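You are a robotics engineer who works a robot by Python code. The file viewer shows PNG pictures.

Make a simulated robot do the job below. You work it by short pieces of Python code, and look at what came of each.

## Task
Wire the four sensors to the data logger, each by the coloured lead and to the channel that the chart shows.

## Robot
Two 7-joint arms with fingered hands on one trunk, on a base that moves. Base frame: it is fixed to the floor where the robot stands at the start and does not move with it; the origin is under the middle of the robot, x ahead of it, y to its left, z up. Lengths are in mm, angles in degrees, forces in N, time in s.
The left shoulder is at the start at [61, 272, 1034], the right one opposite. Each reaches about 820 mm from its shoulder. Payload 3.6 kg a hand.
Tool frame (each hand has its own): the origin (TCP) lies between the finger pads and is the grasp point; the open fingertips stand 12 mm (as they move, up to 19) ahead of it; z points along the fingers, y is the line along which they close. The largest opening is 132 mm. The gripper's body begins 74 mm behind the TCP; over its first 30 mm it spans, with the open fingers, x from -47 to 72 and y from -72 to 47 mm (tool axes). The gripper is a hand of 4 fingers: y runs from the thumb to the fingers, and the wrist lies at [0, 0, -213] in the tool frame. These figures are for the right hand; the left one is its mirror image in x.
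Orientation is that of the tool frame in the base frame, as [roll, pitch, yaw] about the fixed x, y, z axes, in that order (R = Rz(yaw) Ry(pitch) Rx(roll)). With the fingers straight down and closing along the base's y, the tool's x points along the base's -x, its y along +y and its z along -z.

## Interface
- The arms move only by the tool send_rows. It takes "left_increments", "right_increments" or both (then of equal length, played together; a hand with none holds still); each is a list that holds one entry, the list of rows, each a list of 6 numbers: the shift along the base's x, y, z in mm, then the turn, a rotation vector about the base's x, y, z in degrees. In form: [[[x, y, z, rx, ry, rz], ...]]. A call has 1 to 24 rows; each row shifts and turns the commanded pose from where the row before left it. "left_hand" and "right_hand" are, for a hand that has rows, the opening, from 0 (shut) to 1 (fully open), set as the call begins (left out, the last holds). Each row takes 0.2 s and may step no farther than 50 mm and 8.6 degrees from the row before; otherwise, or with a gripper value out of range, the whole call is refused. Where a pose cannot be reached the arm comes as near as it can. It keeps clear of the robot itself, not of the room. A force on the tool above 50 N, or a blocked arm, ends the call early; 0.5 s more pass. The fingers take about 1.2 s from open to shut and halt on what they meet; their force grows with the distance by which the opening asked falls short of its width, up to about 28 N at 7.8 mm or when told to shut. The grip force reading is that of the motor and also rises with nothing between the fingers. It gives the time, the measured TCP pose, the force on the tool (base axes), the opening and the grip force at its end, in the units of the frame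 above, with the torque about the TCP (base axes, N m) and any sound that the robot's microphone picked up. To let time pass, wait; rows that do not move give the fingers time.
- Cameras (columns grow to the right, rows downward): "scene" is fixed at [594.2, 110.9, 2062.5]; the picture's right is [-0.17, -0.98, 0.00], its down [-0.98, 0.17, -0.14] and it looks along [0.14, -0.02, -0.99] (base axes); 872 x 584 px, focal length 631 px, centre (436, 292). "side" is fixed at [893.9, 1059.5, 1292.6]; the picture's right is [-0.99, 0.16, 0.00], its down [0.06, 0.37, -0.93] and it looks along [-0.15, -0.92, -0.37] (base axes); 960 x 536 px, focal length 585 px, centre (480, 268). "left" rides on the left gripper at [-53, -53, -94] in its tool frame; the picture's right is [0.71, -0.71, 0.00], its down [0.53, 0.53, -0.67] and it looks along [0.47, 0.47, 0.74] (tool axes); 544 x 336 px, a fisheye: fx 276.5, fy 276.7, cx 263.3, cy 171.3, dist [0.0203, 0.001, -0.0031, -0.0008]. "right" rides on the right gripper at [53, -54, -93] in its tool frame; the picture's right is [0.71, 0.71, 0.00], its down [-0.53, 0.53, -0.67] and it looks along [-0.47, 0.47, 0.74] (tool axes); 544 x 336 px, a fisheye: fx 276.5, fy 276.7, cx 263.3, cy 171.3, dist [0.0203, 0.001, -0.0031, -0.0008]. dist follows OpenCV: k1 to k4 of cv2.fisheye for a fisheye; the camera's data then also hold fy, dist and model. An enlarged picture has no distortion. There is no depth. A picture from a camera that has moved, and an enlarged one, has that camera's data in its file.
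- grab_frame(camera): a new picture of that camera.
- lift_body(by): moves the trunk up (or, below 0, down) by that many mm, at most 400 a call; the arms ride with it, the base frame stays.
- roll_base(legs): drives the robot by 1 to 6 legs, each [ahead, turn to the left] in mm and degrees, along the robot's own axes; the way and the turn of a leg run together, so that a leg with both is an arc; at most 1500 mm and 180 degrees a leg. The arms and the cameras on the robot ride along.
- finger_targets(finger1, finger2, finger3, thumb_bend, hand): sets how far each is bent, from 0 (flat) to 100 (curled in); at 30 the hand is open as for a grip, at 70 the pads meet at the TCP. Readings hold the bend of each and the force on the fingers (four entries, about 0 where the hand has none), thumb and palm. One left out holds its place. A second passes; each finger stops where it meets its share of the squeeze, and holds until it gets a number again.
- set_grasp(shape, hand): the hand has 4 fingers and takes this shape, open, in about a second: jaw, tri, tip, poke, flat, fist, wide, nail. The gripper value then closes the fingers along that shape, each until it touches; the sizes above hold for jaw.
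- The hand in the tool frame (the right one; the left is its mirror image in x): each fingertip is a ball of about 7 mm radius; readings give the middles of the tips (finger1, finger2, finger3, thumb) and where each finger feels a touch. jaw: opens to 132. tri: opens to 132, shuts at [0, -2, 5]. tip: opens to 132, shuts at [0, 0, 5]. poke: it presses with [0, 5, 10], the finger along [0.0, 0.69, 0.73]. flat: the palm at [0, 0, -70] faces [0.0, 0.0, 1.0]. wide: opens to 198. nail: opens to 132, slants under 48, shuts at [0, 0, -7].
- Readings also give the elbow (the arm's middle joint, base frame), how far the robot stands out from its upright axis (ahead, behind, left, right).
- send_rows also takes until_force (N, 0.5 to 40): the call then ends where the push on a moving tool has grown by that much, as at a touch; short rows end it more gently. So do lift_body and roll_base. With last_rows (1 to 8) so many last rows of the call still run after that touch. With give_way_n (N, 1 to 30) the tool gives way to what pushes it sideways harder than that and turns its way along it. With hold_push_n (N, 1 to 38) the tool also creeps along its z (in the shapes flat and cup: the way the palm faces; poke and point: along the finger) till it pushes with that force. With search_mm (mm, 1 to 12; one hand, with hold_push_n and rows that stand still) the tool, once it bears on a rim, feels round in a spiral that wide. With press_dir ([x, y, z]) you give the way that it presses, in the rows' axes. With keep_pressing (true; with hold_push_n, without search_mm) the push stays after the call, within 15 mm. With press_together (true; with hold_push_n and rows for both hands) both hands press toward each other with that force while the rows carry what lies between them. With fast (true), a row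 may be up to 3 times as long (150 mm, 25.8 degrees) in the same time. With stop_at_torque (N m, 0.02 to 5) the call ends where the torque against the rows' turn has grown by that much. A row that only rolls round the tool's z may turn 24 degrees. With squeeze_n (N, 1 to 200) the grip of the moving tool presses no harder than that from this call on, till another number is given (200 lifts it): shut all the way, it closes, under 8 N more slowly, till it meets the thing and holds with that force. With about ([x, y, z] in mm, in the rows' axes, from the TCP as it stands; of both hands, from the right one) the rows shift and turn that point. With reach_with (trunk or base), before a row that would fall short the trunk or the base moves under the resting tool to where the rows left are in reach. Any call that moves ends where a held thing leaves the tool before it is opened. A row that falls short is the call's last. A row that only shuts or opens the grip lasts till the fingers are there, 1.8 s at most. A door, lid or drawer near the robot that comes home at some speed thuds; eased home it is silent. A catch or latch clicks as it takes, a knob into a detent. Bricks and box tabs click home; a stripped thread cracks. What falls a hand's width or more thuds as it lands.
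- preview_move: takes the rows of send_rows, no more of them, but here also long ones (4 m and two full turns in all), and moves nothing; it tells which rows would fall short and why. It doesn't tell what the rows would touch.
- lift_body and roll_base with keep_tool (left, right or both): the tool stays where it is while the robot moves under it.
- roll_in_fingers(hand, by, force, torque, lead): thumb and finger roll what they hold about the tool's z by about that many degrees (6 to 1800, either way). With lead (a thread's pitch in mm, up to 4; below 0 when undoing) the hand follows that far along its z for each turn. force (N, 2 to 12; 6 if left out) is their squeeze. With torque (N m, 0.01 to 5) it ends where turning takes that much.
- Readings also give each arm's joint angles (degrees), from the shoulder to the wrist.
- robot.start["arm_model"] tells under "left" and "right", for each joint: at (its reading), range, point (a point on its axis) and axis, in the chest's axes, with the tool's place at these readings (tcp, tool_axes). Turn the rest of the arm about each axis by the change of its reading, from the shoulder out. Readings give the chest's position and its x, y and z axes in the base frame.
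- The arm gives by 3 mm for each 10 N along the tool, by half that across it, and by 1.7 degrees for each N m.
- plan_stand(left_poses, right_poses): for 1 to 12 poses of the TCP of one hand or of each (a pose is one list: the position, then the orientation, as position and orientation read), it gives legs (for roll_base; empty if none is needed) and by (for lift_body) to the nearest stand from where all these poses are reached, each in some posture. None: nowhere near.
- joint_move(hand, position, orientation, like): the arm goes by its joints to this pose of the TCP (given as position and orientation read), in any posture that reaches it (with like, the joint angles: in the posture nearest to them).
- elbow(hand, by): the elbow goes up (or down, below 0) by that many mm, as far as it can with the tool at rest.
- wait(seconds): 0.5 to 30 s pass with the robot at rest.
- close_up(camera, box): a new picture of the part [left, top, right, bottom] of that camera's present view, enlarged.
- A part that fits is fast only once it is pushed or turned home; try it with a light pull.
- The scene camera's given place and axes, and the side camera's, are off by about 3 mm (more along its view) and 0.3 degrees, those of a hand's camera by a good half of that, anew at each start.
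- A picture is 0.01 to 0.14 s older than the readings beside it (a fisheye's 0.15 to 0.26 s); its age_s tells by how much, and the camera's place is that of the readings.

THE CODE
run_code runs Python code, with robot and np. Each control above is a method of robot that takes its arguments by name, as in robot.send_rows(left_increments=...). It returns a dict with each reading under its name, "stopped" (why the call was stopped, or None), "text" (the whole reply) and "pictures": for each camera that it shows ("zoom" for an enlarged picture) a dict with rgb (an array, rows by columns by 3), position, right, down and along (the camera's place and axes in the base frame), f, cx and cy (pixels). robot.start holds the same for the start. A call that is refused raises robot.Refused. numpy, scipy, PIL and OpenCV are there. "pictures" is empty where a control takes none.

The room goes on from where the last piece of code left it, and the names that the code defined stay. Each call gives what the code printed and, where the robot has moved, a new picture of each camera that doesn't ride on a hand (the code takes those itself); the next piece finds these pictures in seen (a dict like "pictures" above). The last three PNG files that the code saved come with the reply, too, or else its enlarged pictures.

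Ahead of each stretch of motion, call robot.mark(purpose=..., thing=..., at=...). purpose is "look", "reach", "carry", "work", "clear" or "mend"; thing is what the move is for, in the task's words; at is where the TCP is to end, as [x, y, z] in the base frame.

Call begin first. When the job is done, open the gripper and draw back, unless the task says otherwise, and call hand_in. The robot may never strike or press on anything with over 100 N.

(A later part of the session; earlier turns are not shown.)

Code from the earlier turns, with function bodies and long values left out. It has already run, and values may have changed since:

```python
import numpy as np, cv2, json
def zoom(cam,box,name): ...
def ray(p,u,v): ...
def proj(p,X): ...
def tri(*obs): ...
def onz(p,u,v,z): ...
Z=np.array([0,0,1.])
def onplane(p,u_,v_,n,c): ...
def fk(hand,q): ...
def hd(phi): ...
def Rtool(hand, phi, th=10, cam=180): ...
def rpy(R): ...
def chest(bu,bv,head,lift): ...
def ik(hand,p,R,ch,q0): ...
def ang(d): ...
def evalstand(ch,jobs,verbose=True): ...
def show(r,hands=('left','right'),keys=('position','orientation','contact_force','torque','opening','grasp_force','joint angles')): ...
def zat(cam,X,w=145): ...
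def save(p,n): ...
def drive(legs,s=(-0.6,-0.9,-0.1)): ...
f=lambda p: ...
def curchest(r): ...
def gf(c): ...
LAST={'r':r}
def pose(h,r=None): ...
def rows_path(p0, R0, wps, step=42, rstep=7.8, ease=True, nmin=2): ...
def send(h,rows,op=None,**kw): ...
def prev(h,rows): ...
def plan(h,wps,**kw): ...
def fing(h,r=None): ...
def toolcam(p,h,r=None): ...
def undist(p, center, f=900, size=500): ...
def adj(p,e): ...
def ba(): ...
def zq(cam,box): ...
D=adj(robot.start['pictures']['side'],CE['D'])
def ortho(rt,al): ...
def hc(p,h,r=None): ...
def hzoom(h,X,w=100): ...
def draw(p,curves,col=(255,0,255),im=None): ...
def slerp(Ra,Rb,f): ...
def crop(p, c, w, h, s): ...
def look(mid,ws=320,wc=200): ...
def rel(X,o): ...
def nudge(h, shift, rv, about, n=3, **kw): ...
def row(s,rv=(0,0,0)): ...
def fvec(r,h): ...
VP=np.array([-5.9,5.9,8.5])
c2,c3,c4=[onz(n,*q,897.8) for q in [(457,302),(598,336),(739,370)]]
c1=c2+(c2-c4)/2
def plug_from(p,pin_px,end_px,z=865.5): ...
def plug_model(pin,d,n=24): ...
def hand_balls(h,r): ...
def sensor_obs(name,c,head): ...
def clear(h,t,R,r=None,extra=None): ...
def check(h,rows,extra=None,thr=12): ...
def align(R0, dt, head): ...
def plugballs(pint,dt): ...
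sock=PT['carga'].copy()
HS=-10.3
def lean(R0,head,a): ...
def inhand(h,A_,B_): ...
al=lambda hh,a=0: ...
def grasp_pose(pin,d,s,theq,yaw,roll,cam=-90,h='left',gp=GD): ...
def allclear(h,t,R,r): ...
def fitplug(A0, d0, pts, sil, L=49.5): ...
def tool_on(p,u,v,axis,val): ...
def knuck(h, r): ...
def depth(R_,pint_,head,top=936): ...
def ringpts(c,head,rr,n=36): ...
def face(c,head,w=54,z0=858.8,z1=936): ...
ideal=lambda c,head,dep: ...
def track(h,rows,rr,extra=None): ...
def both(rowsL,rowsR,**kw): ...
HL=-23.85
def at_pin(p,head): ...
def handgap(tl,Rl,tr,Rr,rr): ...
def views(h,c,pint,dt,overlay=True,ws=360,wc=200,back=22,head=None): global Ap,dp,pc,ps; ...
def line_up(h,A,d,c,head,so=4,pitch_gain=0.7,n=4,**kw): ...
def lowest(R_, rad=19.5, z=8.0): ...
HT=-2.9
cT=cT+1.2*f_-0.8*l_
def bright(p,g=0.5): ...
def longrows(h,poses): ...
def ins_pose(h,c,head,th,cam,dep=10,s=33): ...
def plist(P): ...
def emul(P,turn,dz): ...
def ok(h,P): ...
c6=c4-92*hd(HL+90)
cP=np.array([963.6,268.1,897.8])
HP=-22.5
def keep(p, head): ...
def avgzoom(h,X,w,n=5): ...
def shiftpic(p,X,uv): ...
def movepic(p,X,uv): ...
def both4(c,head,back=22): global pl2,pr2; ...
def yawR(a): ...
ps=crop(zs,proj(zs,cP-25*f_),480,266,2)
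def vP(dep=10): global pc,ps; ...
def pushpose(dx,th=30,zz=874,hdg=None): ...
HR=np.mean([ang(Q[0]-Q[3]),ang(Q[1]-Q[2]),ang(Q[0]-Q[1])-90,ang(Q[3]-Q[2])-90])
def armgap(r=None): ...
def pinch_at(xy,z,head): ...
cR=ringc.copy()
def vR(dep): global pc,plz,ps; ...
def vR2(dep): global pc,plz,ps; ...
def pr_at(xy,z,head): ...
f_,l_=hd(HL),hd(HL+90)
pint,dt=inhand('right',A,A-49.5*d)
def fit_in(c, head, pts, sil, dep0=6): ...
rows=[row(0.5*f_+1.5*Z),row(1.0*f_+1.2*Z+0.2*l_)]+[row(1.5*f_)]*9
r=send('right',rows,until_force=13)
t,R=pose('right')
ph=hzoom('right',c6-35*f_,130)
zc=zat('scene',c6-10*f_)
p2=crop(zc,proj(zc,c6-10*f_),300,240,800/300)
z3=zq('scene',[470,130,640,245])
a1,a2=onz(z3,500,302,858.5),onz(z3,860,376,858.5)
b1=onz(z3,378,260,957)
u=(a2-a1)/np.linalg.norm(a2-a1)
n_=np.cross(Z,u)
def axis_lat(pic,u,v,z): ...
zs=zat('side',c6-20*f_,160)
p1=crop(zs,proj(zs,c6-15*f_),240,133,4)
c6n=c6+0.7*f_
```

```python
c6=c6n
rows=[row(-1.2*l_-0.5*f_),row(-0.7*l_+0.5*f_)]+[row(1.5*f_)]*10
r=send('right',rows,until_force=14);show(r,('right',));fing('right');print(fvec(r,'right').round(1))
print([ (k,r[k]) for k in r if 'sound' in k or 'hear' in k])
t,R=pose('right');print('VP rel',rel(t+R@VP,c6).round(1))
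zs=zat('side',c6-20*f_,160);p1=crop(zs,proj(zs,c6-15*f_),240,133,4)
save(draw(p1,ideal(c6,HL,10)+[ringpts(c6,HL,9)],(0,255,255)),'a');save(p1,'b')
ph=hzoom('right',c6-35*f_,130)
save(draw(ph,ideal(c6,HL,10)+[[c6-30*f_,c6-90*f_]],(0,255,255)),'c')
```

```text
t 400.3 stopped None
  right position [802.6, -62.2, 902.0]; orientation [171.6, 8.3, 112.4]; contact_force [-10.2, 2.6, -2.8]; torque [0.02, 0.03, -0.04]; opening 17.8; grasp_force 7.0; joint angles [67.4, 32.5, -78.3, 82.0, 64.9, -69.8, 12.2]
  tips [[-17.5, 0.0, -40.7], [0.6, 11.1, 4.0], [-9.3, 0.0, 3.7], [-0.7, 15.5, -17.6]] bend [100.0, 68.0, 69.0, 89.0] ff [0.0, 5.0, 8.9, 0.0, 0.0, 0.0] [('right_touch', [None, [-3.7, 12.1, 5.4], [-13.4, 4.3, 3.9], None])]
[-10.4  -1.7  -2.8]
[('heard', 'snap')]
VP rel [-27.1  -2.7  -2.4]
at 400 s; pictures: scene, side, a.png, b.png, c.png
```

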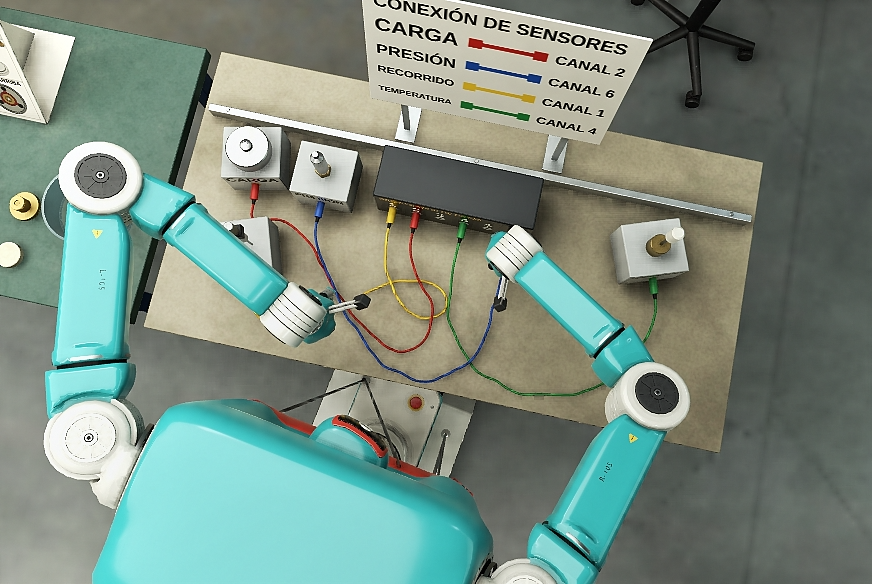

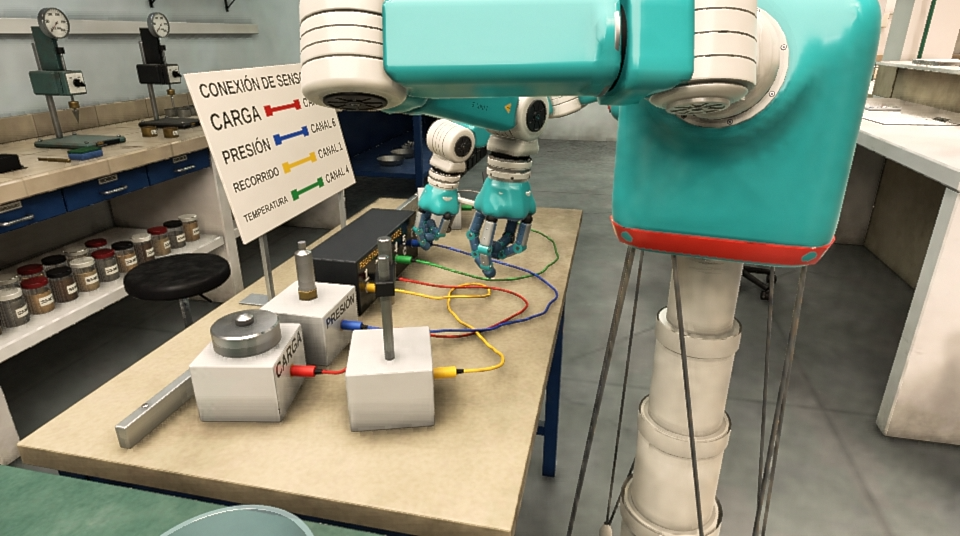

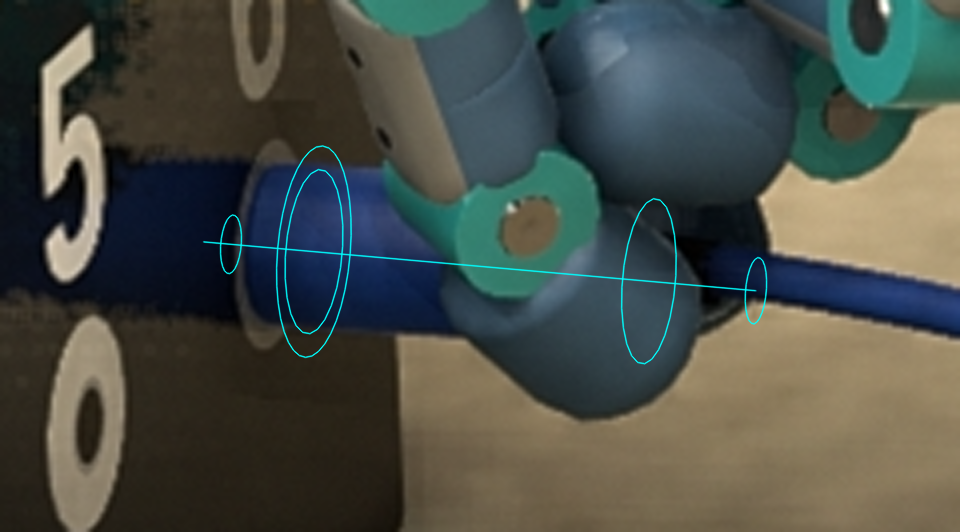

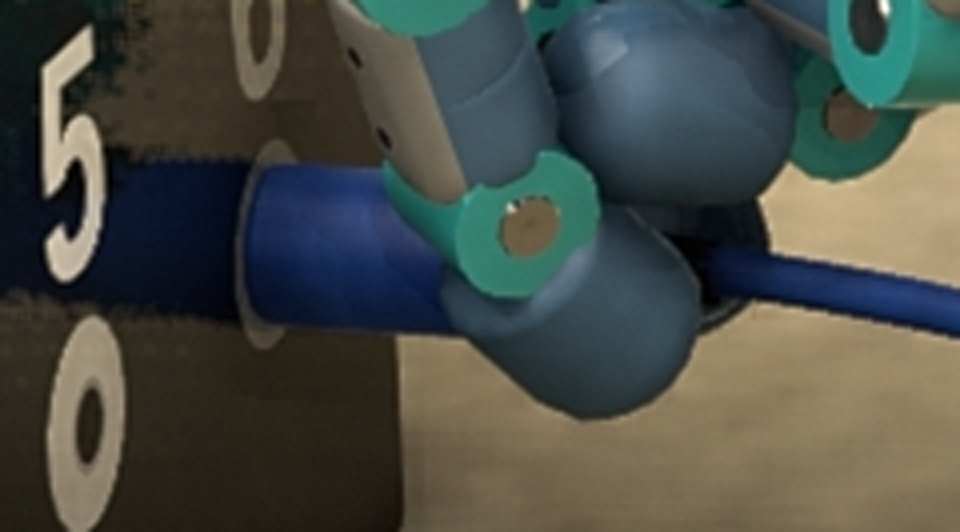

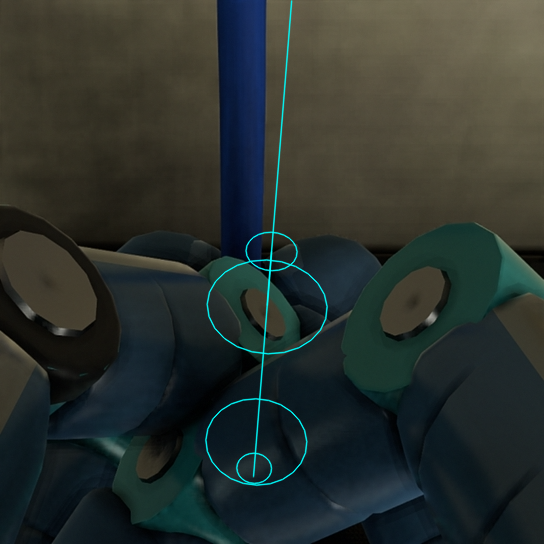

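```python
t,R=pose('right')
robot.mark(purpose='work',thing='light pull on the blue plug in channel 6',at=[float(x) for x in (t-9*f_).round(0)])
r=send('right',[row(-3*f_+0.3*Z),row(-3*f_+0.4*Z),row(-2*f_)]);show(r,('right',));fing('right');print(fvec(r,'right').round(1))
t,R=pose('right');print('VP rel',rel(t+R@VP,c6).round(1))
zs=zat('side',c6-20*f_,160);p1=crop(zs,proj(zs,c6-15*f_),240,133,4)
save(p1,'a')
```

```text
t 401.9 stopped stopped in row 3 (right hand): the held thing left the tool; the commanded pose is now the measured one
  right position [801.9, -60.3, 904.4]; orientation [171.2, 8.6, 112.4]; contact_force [0.3, -1.1, 0.0]; torque [0.0, 0.06, -0.02]; opening 18.6; grasp_force 1.5; joint angles [67.2, 33.2, -78.2, 83.7, 64.1, -70.0, 13.4]
  tips [[-17.5, 0.0, -40.7], [0.4, 10.8, 6.0], [-10.3, 0.0, 5.1], [0.0, 14.8, -15.6]] bend [100.0, 67.0, 68.0, 89.0] ff [0.2, 1.4, 1.3, 0.0, 0.0, 0.0] [('right_touch', [None, [-5.3, 11.7, 7.1], [-13.3, 3.6, 8.5], None])]
[ 0.7 -0.9  0. ]
VP rel [-28.4  -1.2   0.1]
at 402 s; pictures: scene, side, a.png
```

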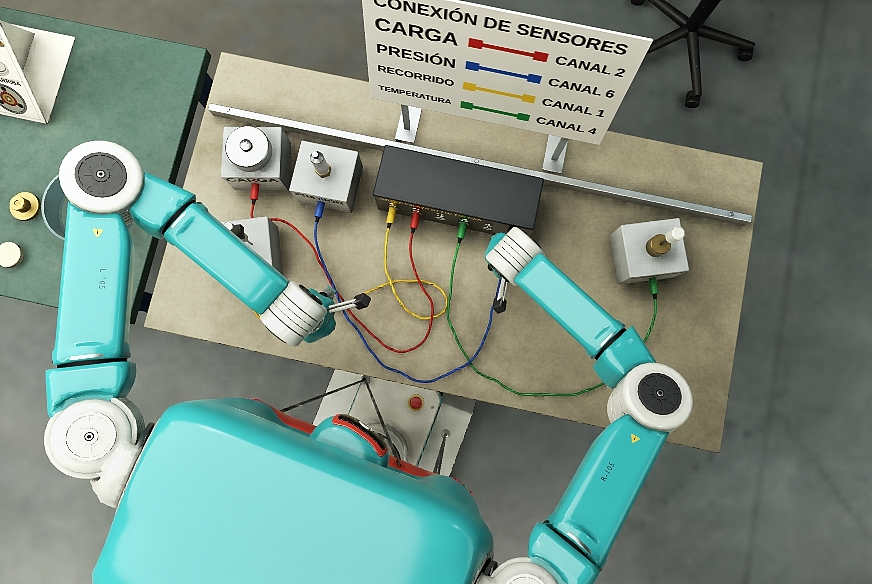

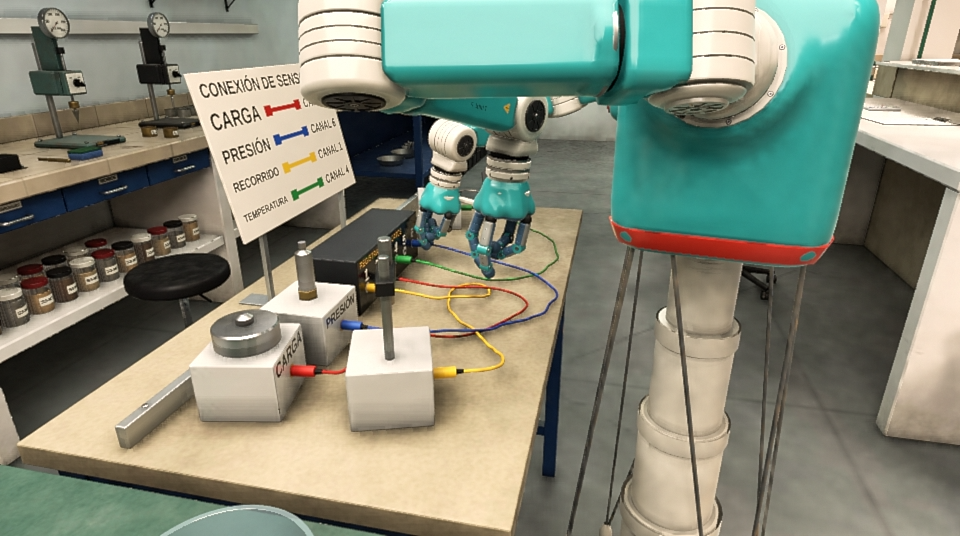

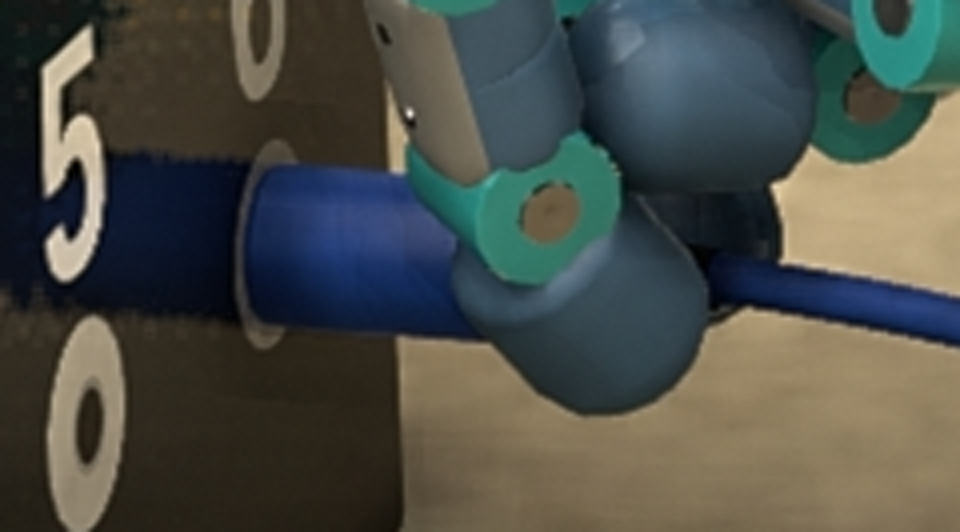

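```python
r=robot.finger_targets(finger2=69.5,finger3=69.5,hand='right');LAST['r']=r;fing('right');print(fvec(r,'right').round(1))
r=send('right',[row(-1.3*f_)]*3+[row([0,0,0])]*2);show(r,('right',));fing('right');print(fvec(r,'right').round(1))
zs=zat('side',c6-20*f_,160);p1=crop(zs,proj(zs,c6-15*f_),240,133,4)
save(p1,'a')
```

```text
tips [[-16.8, -0.1, -40.0], [-0.3, 10.2, 7.4], [-8.3, -0.5, 6.7], [0.5, 14.7, -13.9]] bend [100.0, 67.0, 68.0, 90.0] ff [0.1, 3.2, 3.0, 0.1, 0.0, 0.0] [('right_touch', [None, [-4.0, 10.7, 6.6], [-10.8, 3.2, 8.8], None])]
[ 0.1 -0.9  0.6]
t 404.2 stopped stopped in row 5 (right hand): the held thing left the tool; the commanded pose is now the measured one
  right position [798.1, -58.6, 903.4]; orientation [171.2, 8.6, 112.4]; contact_force [1.4, 0.0, 0.1]; torque [-0.02, -0.07, 0.0]; opening 18.5; grasp_force 1.2; joint angles [67.0, 33.5, -78.3, 84.7, 63.7, -70.1, 14.0]
  tips [[-16.8, -0.1, -40.0], [0.3, 10.3, 5.2], [-10.3, 0.5, 6.8], [0.5, 13.4, -15.0]] bend [100.0, 68.0, 66.0, 89.0] ff [0.0, 1.6, 1.2, 0.0, 0.0, 0.1] [('right_touch', [None, [-3.4, 6.6, 5.8], [-9.2, 3.0, 7.0], None])]
[ 1.6 -0.5  0.2]
at 404 s; pictures: scene, side, a.png
```

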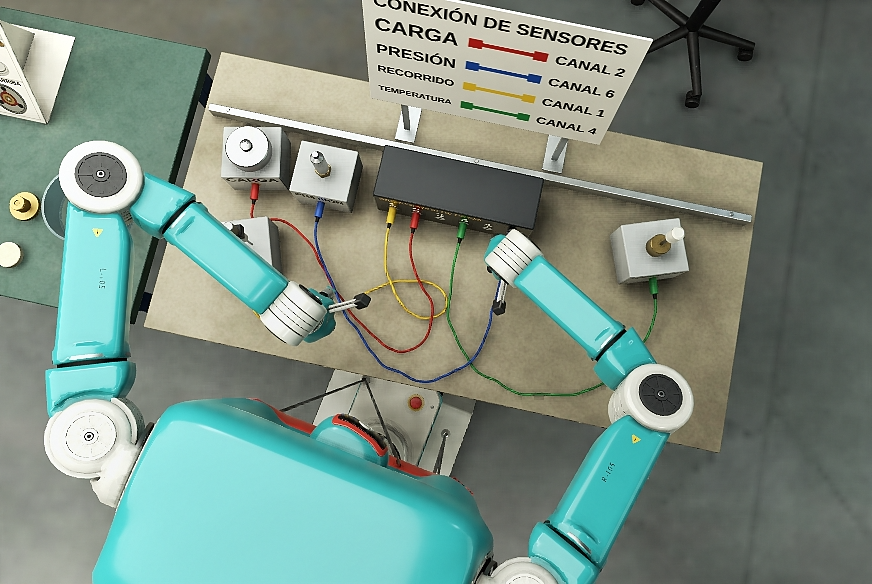

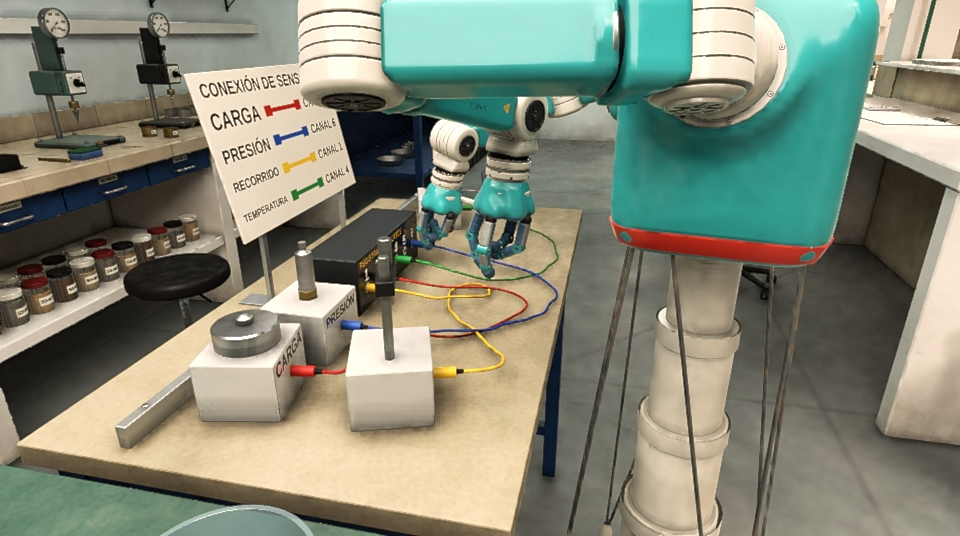

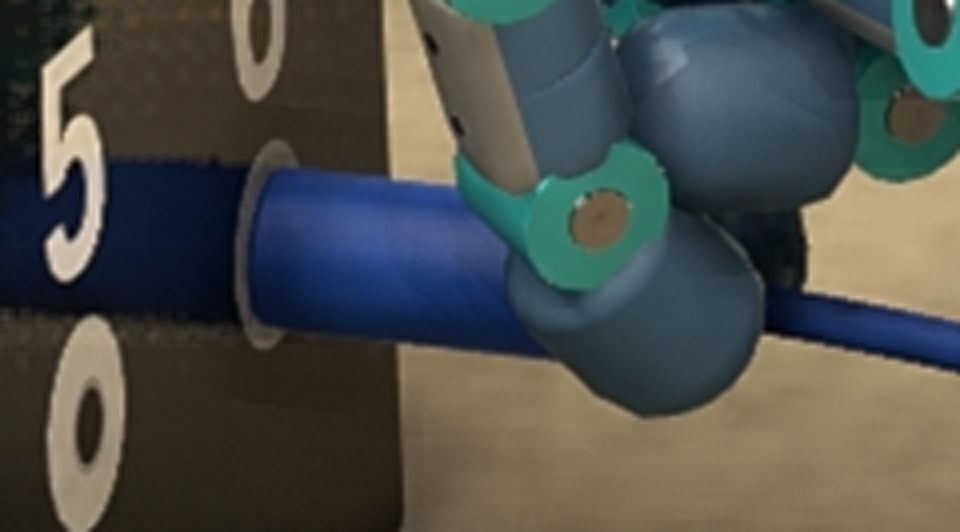

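```python
t,R=pose('right')
end=t-70*f_-10*l_+135*Z
robot.mark(purpose='clear',thing='blue plug in channel 6',at=[float(x) for x in end.round(0)])
print(ok('right',[(t+60*Z-12*f_,R),(end,lean(R,HL,10))]))
r=robot.finger_targets(finger2=60.5,finger3=60.5,hand='right');LAST['r']=r;fing('right')
rows=[row(6*Z-0.5*f_),row(16*Z-2*f_),row(24*Z-8*f_),row(24*Z-16*f_)]
r=send('right',rows);print(r['stopped'])
if r['stopped']:
    show(r,('right',))
else:
    rows=plan('right',[(end,lean(R,HL,10))],step=18,nmin=6)
    r=send('right',rows,op=1.0)
show(r);fing('right');print(r['right_elbow'],r['left_elbow'])
```

```text
OK
  tips [[-18.0, -0.6, -41.6], [0.6, 22.6, 5.4], [-23.5, 1.0, 5.0], [-0.1, 14.1, -14.5]] bend [100.0, 60.0, 60.0, 87.0] ff [0.1, 0.1, 0.1, 0.1, 0.0, 0.1] []
None
t 408.4 stopped None
  left position [736.0, 289.0, 989.3]; orientation [176.3, 3.5, 139.7]; contact_force [-1.3, -0.6, 0.0]; torque [-0.01, 0.02, -0.01]; opening 37.1; grasp_force 0.0; joint angles [83.2, 45.2, -91.2, 136.4, -106.1, 79.5, 10.8]
  right position [730.1, -40.0, 1039.1]; orientation [178.0, 1.5, 112.9]; contact_force [0.2, -0.5, 0.7]; torque [0.02, 0.02, -0.01]; opening 0.0; grasp_force 0.2; joint angles [76.9, 45.2, -70.6, 103.4, 84.4, -87.4, 19.0]
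  tips [[19.9, 0.4, -26.8], [0.3, 19.3, -26.9], [-19.0, 0.6, -27.4], [-0.2, -0.6, 5.8]] bend [77.0, 77.0, 77.0, 91.0] ff [0.1, 0.0, 0.0, 0.0, 0.0, 0.1] []
[485.4, -208.1, 1262.0] [911.1, 487.0, 1281.9]
at 408 s; pictures: scene, side
```

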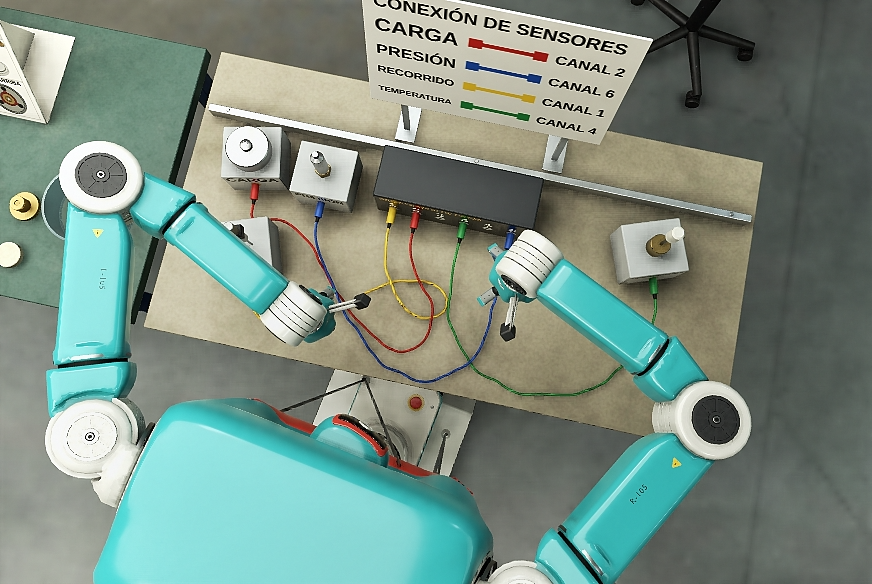

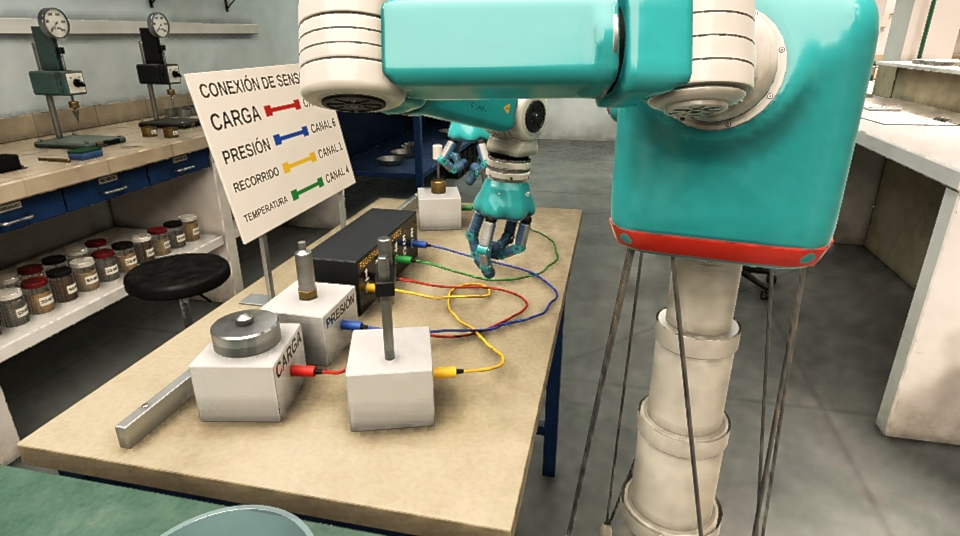

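```python
def tile(ims,cols):
    h=max(i.shape[0] for i in ims);w=max(i.shape[1] for i in ims);rows_=(len(ims)+cols-1)//cols
    out=np.zeros((rows_*h,cols*w,3),np.uint8)
    for k,i in enumerate(ims): out[k//cols*h:k//cols*h+i.shape[0],k%cols*w:k%cols*w+i.shape[1]]=i
    return out
items=[('ch1',c1,HL),('ch2',c2,HL),('ch4',c4,HL),('ch6',c6+3.5*f_,HL),('CARGA',sock,HS),('PRES',cP,HP),('REC',cR,HR),('TEMP',cT,HT)]
for n,c,h in items: print(n,np.round(c,1),round(float(h),1))
sideims=[];topims=[]
for n,c,h in items:
    m=c-15*hd(h)
    zs=zat('side',m,160);dist=np.linalg.norm(m-D['position']);w=int(70*585*6/dist)
    p=crop(zs,proj(zs,m),w,int(w*0.6),480/w);im=p['rgb'].copy();cv2.putText(im,n,(5,20),0,0.7,(255,255,255),2);sideims.append(im)
    zc=zat('scene',m);p=crop(zc,proj(zc,m),220,220,360/220);im=p['rgb'].copy();cv2.putText(im,n,(5,20),0,0.7,(255,255,255),2);topims.append(im)
save(tile(sideims[:4],2),'a');save(tile(sideims[4:],2),'b');save(tile(topims,4),'c')
```

```text
ch1 [929.8 135.9 897.8] -23.9
ch2 [911.3  93.9 897.8] -23.9
ch4 [874.2  10.  897.8] -23.9
ch6 [840.8 -75.8 897.8] -23.9
CARGA [1020.4  386.2  897.8] -10.3
PRES [963.6 268.1 897.8] -22.5
REC [845.6 422.6 897.8] -2.4
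TEMP [ 712.5 -321.9  897.4] -2.9
at 408 s; pictures: a.png, b.png, c.png
```

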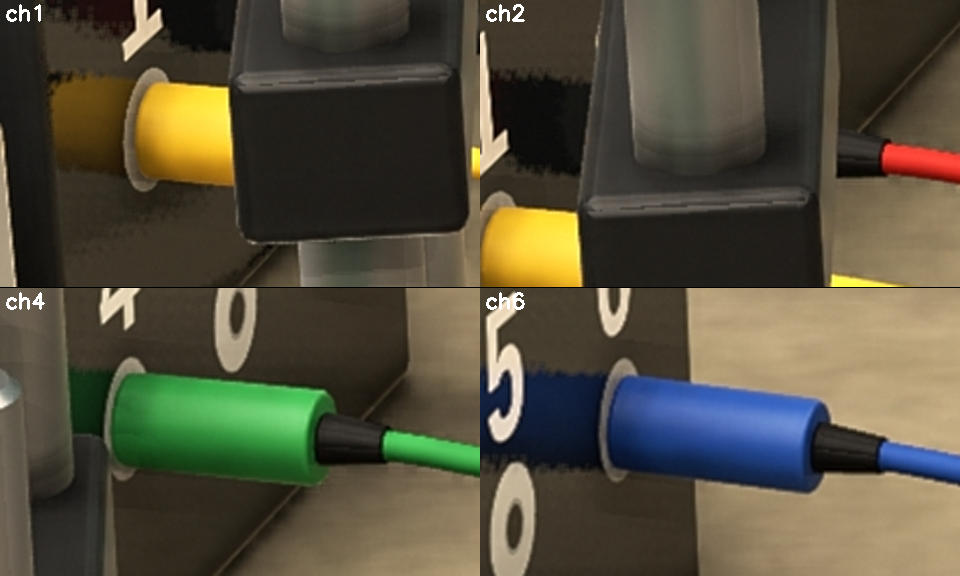

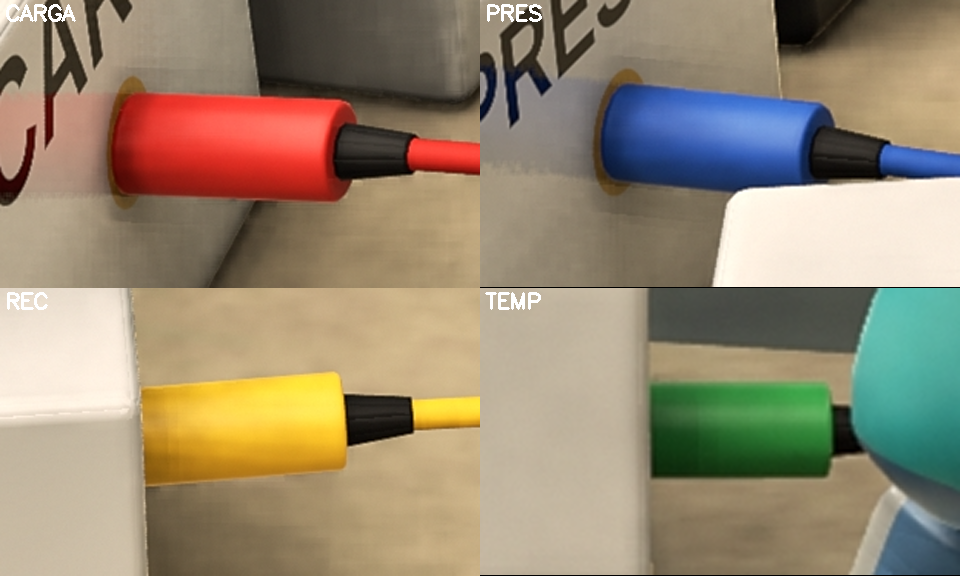

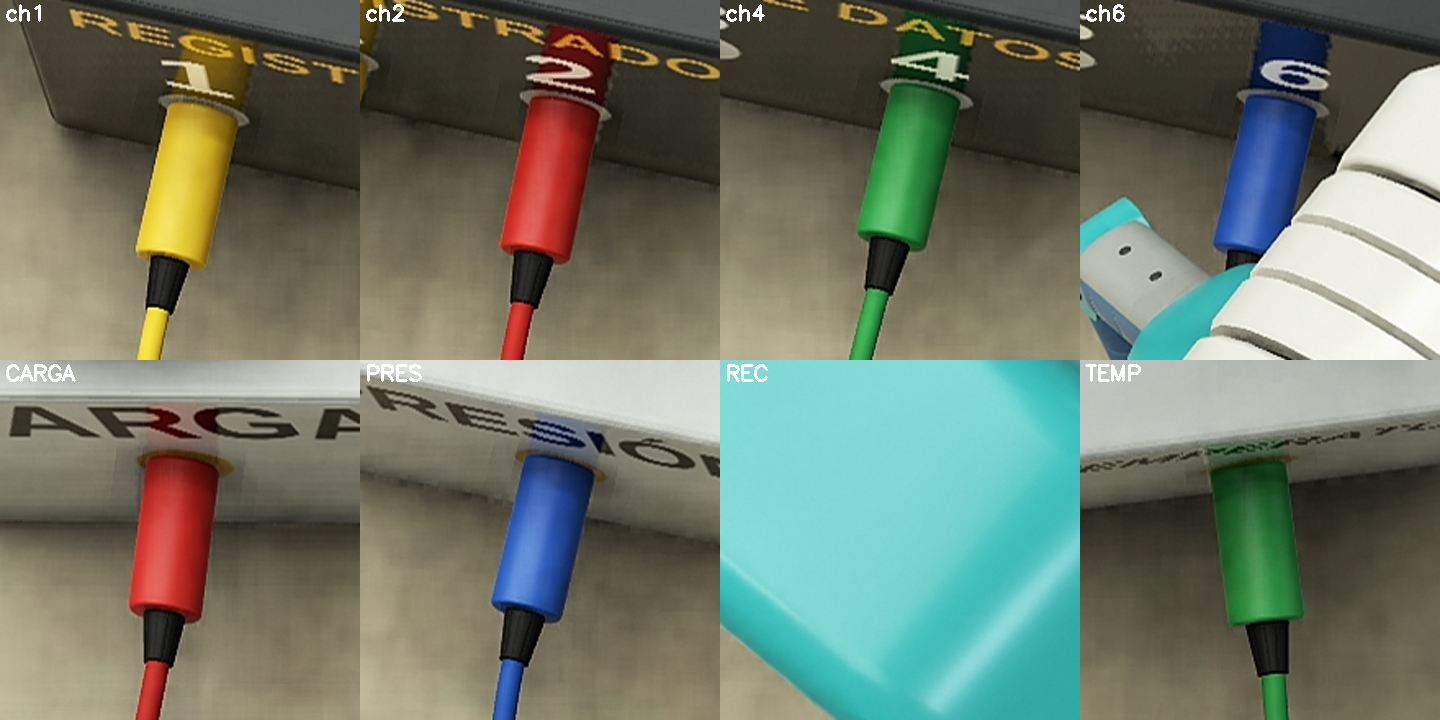

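```python
ims=[]
for n,c,h in [items[6],items[7]]:
    m=c-15*hd(h)
    zs=zat('side',m,160);dist=np.linalg.norm(m-D['position']);w=int(80*585*6/dist)
    p=crop(zs,proj(zs,m),w,int(w*0.6),700/w);ims.append(draw(p,ideal(c,h,10)+[ringpts(c,h,9)],(0,255,255)))
m=cT-15*hd(HT);zc=zat('scene',m);p=crop(zc,proj(zc,m),220,200,2.1);ims.append(draw(p,ideal(cT,HT,10)+[ringpts(cT,HT,9)],(0,255,255)));ims.append(p['rgb'])
save(tile(ims,2),'a')
s0=robot.start['pictures'];now=gf('scene')
save(np.vstack([s0['scene']['rgb'][30:470,120:790],now['rgb'][30:470,120:790]]),'b')
save(np.vstack([s0['side']['rgb'][150:536,0:640],gf('side')['rgb'][150:536,0:640]]),'c')
```

```text
at 408 s; pictures: a.png, b.png, c.png
```

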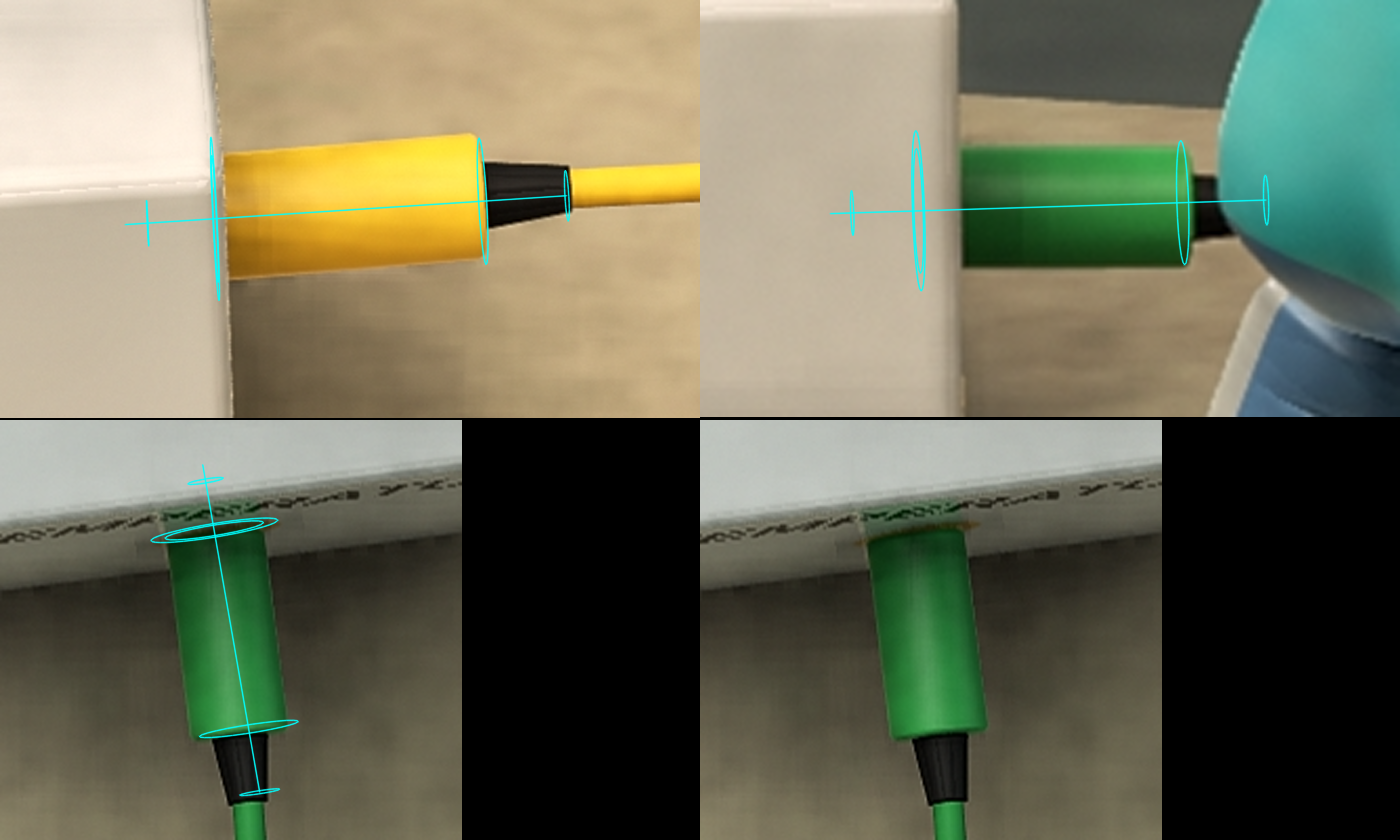

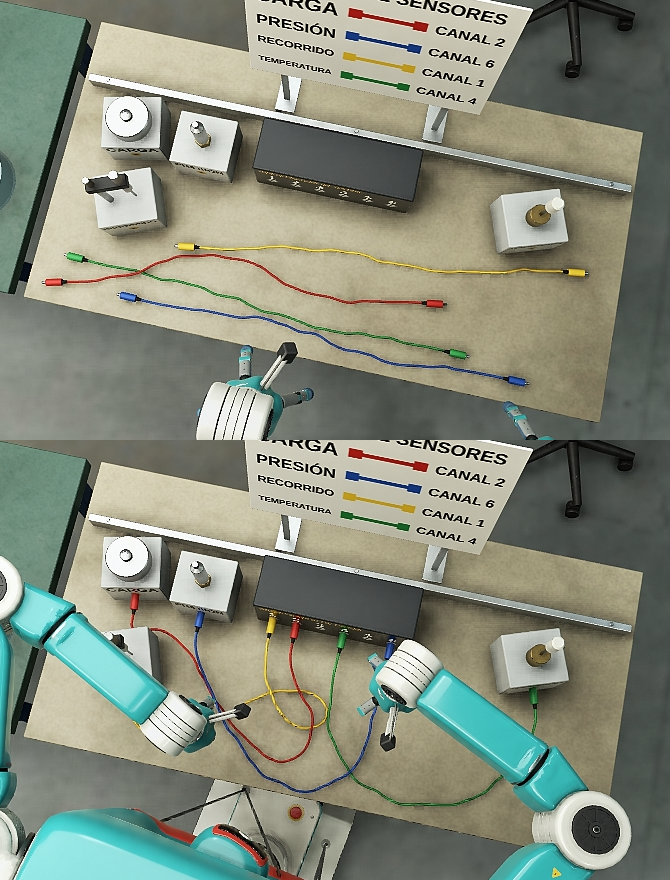

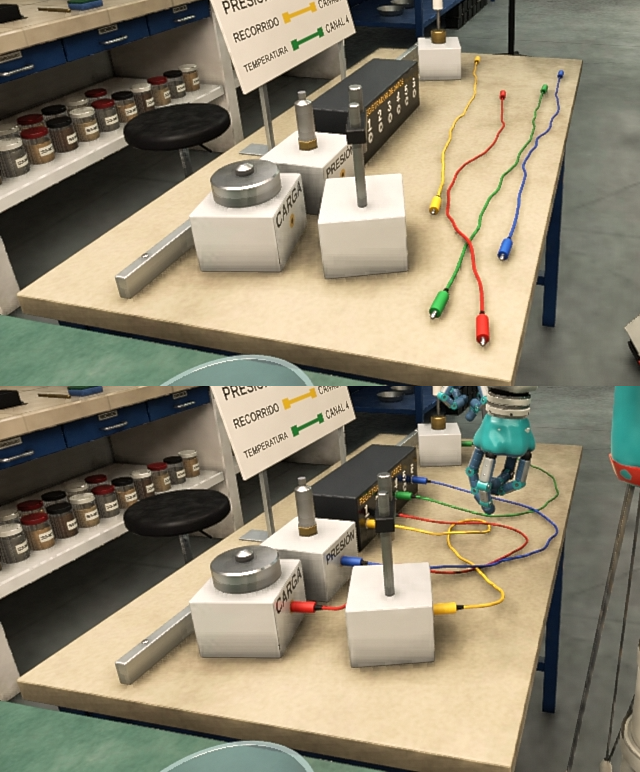

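```python
print(proj(hc(gf('right'),'right'),cT),proj(hc(gf('left'),'left'),cR))
def avg_scene(m,n=6,cam='scene',w=145):
    ps_=[zat(cam,m,w) for _ in range(n)];p=dict(ps_[0]);p['rgb']=np.mean([q['rgb'].astype(float) for q in ps_],0).round().astype(np.uint8);return p
PP={}
for n,c,h in [items[7],items[4],items[2]]:
    m=c-17*hd(h);z_=avg_scene(m);PP[n]=crop(z_,proj(z_,m),130,170,5.5)
save(PP['TEMP'],'a');save(PP['CARGA'],'b');save(PP['ch4'],'c')
```

```text
[ 51.68 139.51] [156.45 188.3 ]
at 408 s; pictures: a.png, b.png, c.png
```

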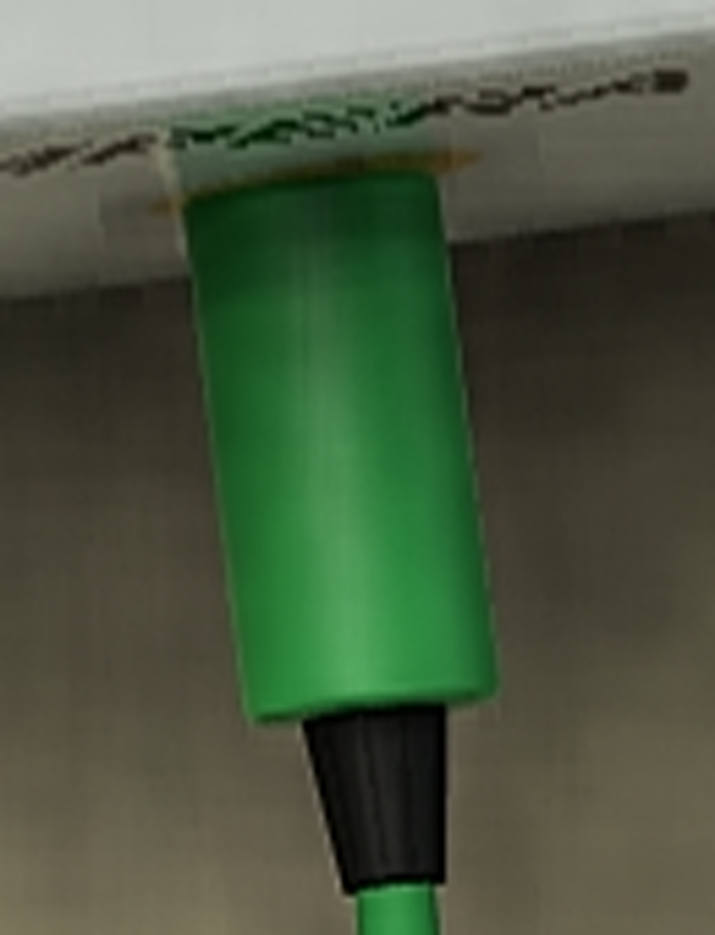

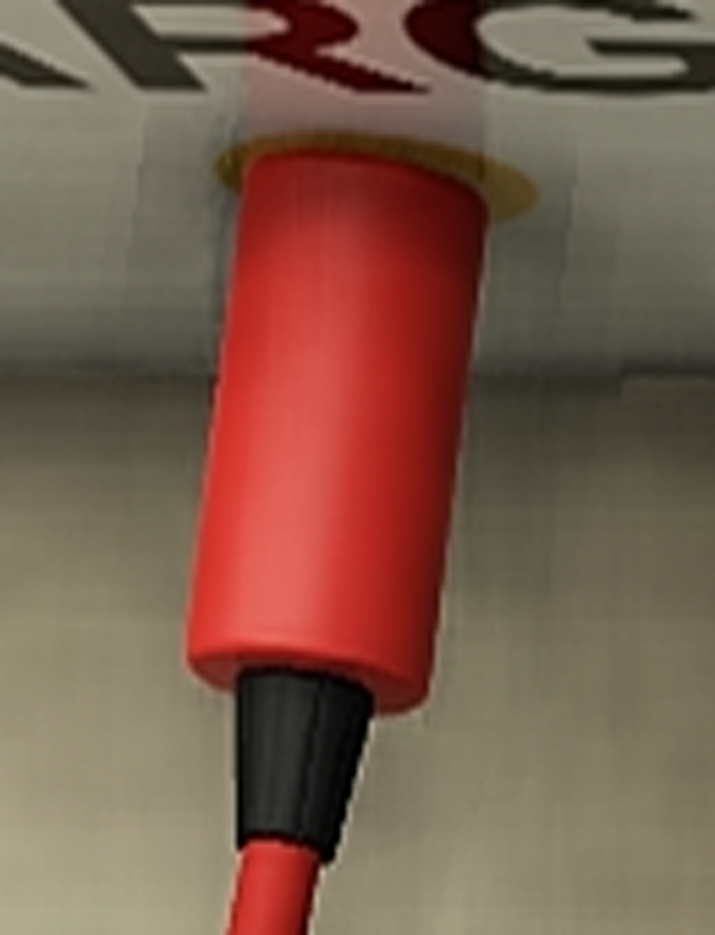

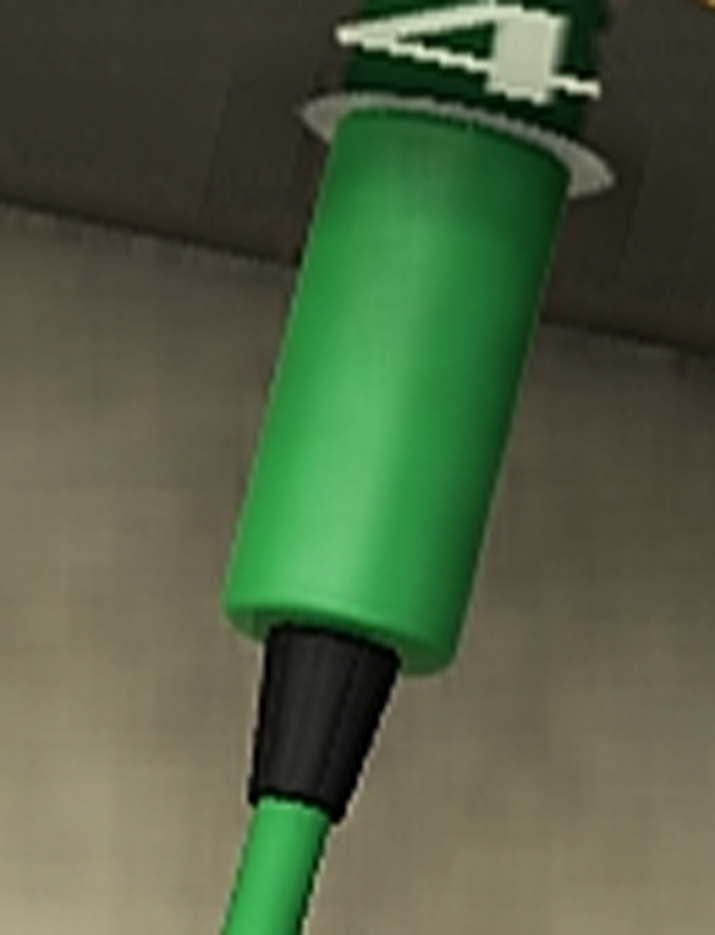

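```python
for n,(l1,r1,e) in {'TEMP':((145,210),(482,154),(395,889)),'CARGA':((214,163),(540,200),(285,852)),'ch4':((300,108),(614,180),(295,810))}.items():
    p=PP[n];c_=(onz(p,*l1,897.8)+onz(p,*r1,897.8))/2;e_=onz(p,*e,897.0);print(n,c_.round(1),np.linalg.norm(c_-e_).round(1),ang(c_-e_).round(1))
q=avgzoom('right',cT-15*hd(HT),60,4);save(q,'a')
q2=avgzoom('left',cR-15*hd(HR),70,4);save(q2,'b')
```

```text
TEMP [ 711.8 -322.   897.8] 40.4 -5.8
CARGA [1020.5  385.8  897.8] 40.0 -15.6
ch4 [876.2   7.9 897.8] 40.0 -23.6
at 408 s; pictures: a.png, b.png
```

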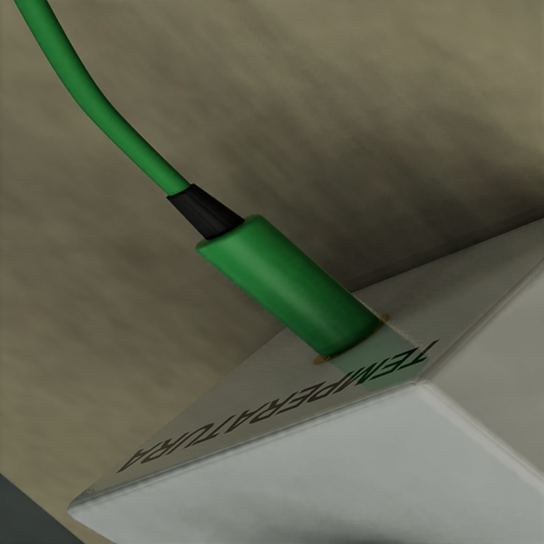

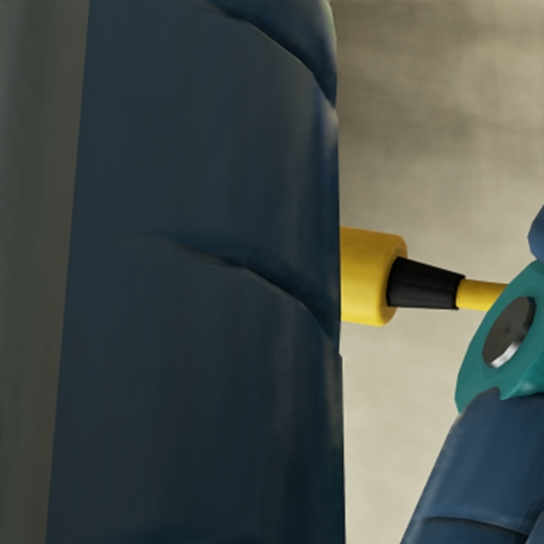

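```python
t,R=pose('right')
robot.mark(purpose='clear',thing='open the empty hands, clear of the leads',at=[float(x) for x in t.round(0)])
r=robot.set_grasp(shape='jaw',hand='right');LAST['r']=r;fing('right')
r=robot.set_grasp(shape='jaw',hand='left');LAST['r']=r;fing('left')
show(r);print(armgap(),allclear('left',*pose('left'),r),allclear('right',*pose('right'),r))
```

```text
tips [[70.4, 0.0, 4.7], [-0.5, 71.2, 6.1], [-70.4, -0.1, 5.9], [0.0, -71.5, 6.2]] bend [31.0, 31.0, 31.0, 31.0] ff [0.0, 0.1, 0.0, 0.1, 0.0, 0.1] []
  tips [[-62.4, 0.2, 7.3], [-0.8, 62.7, 6.9], [58.7, 0.6, 7.0], [-0.7, -60.7, 5.8]] bend [36.0, 36.0, 38.0, 43.0] ff [0.0, 0.1, 0.0, 0.2, 0.1, 0.0] []
t 410.2 stopped None
  left position [736.1, 289.0, 989.8]; orientation [176.3, 3.5, 139.7]; contact_force [0.2, -0.1, -0.7]; torque [0.01, -0.03, 0.01]; opening 108.8; grasp_force 0.0; joint angles [83.2, 45.2, -91.1, 136.5, -106.0, 79.5, 10.8]
  right position [730.8, -39.2, 1040.1]; orientation [178.1, 1.3, 112.9]; contact_force [0.5, 0.0, -0.2]; torque [-0.02, -0.01, 0.0]; opening 131.4; grasp_force 0.1; joint angles [77.0, 45.1, -70.6, 103.5, 84.5, -87.5, 19.1]
[(np.float64(0.34), np.float64(197.0), array([-52., -26., 188.])), (np.float64(0.45), np.float64(188.0), array([-72.,  -2., 174.]))] {} {}
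at 410 s; pictures: scene, side
```

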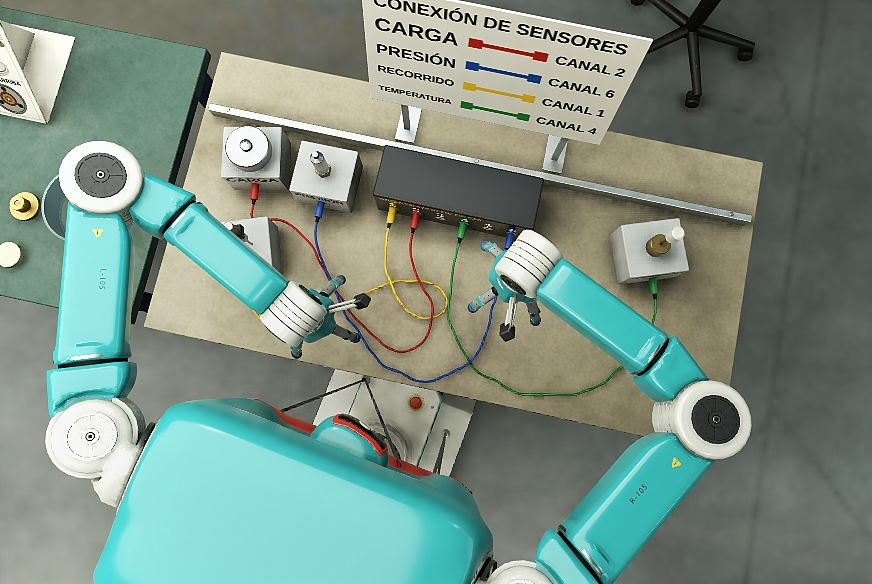

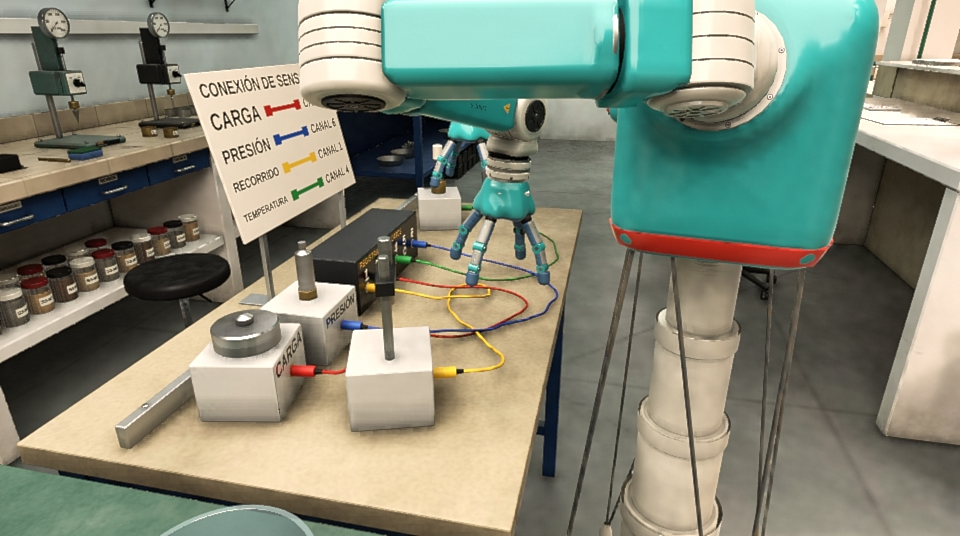

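```python
save(avgzoom('left',cR,150,3),'a')
save(zq('scene',[360,0,670,260]),'b')
save(gf('right'),'c')
```

```text
at 410 s; pictures: a.png, b.png, c.png
```

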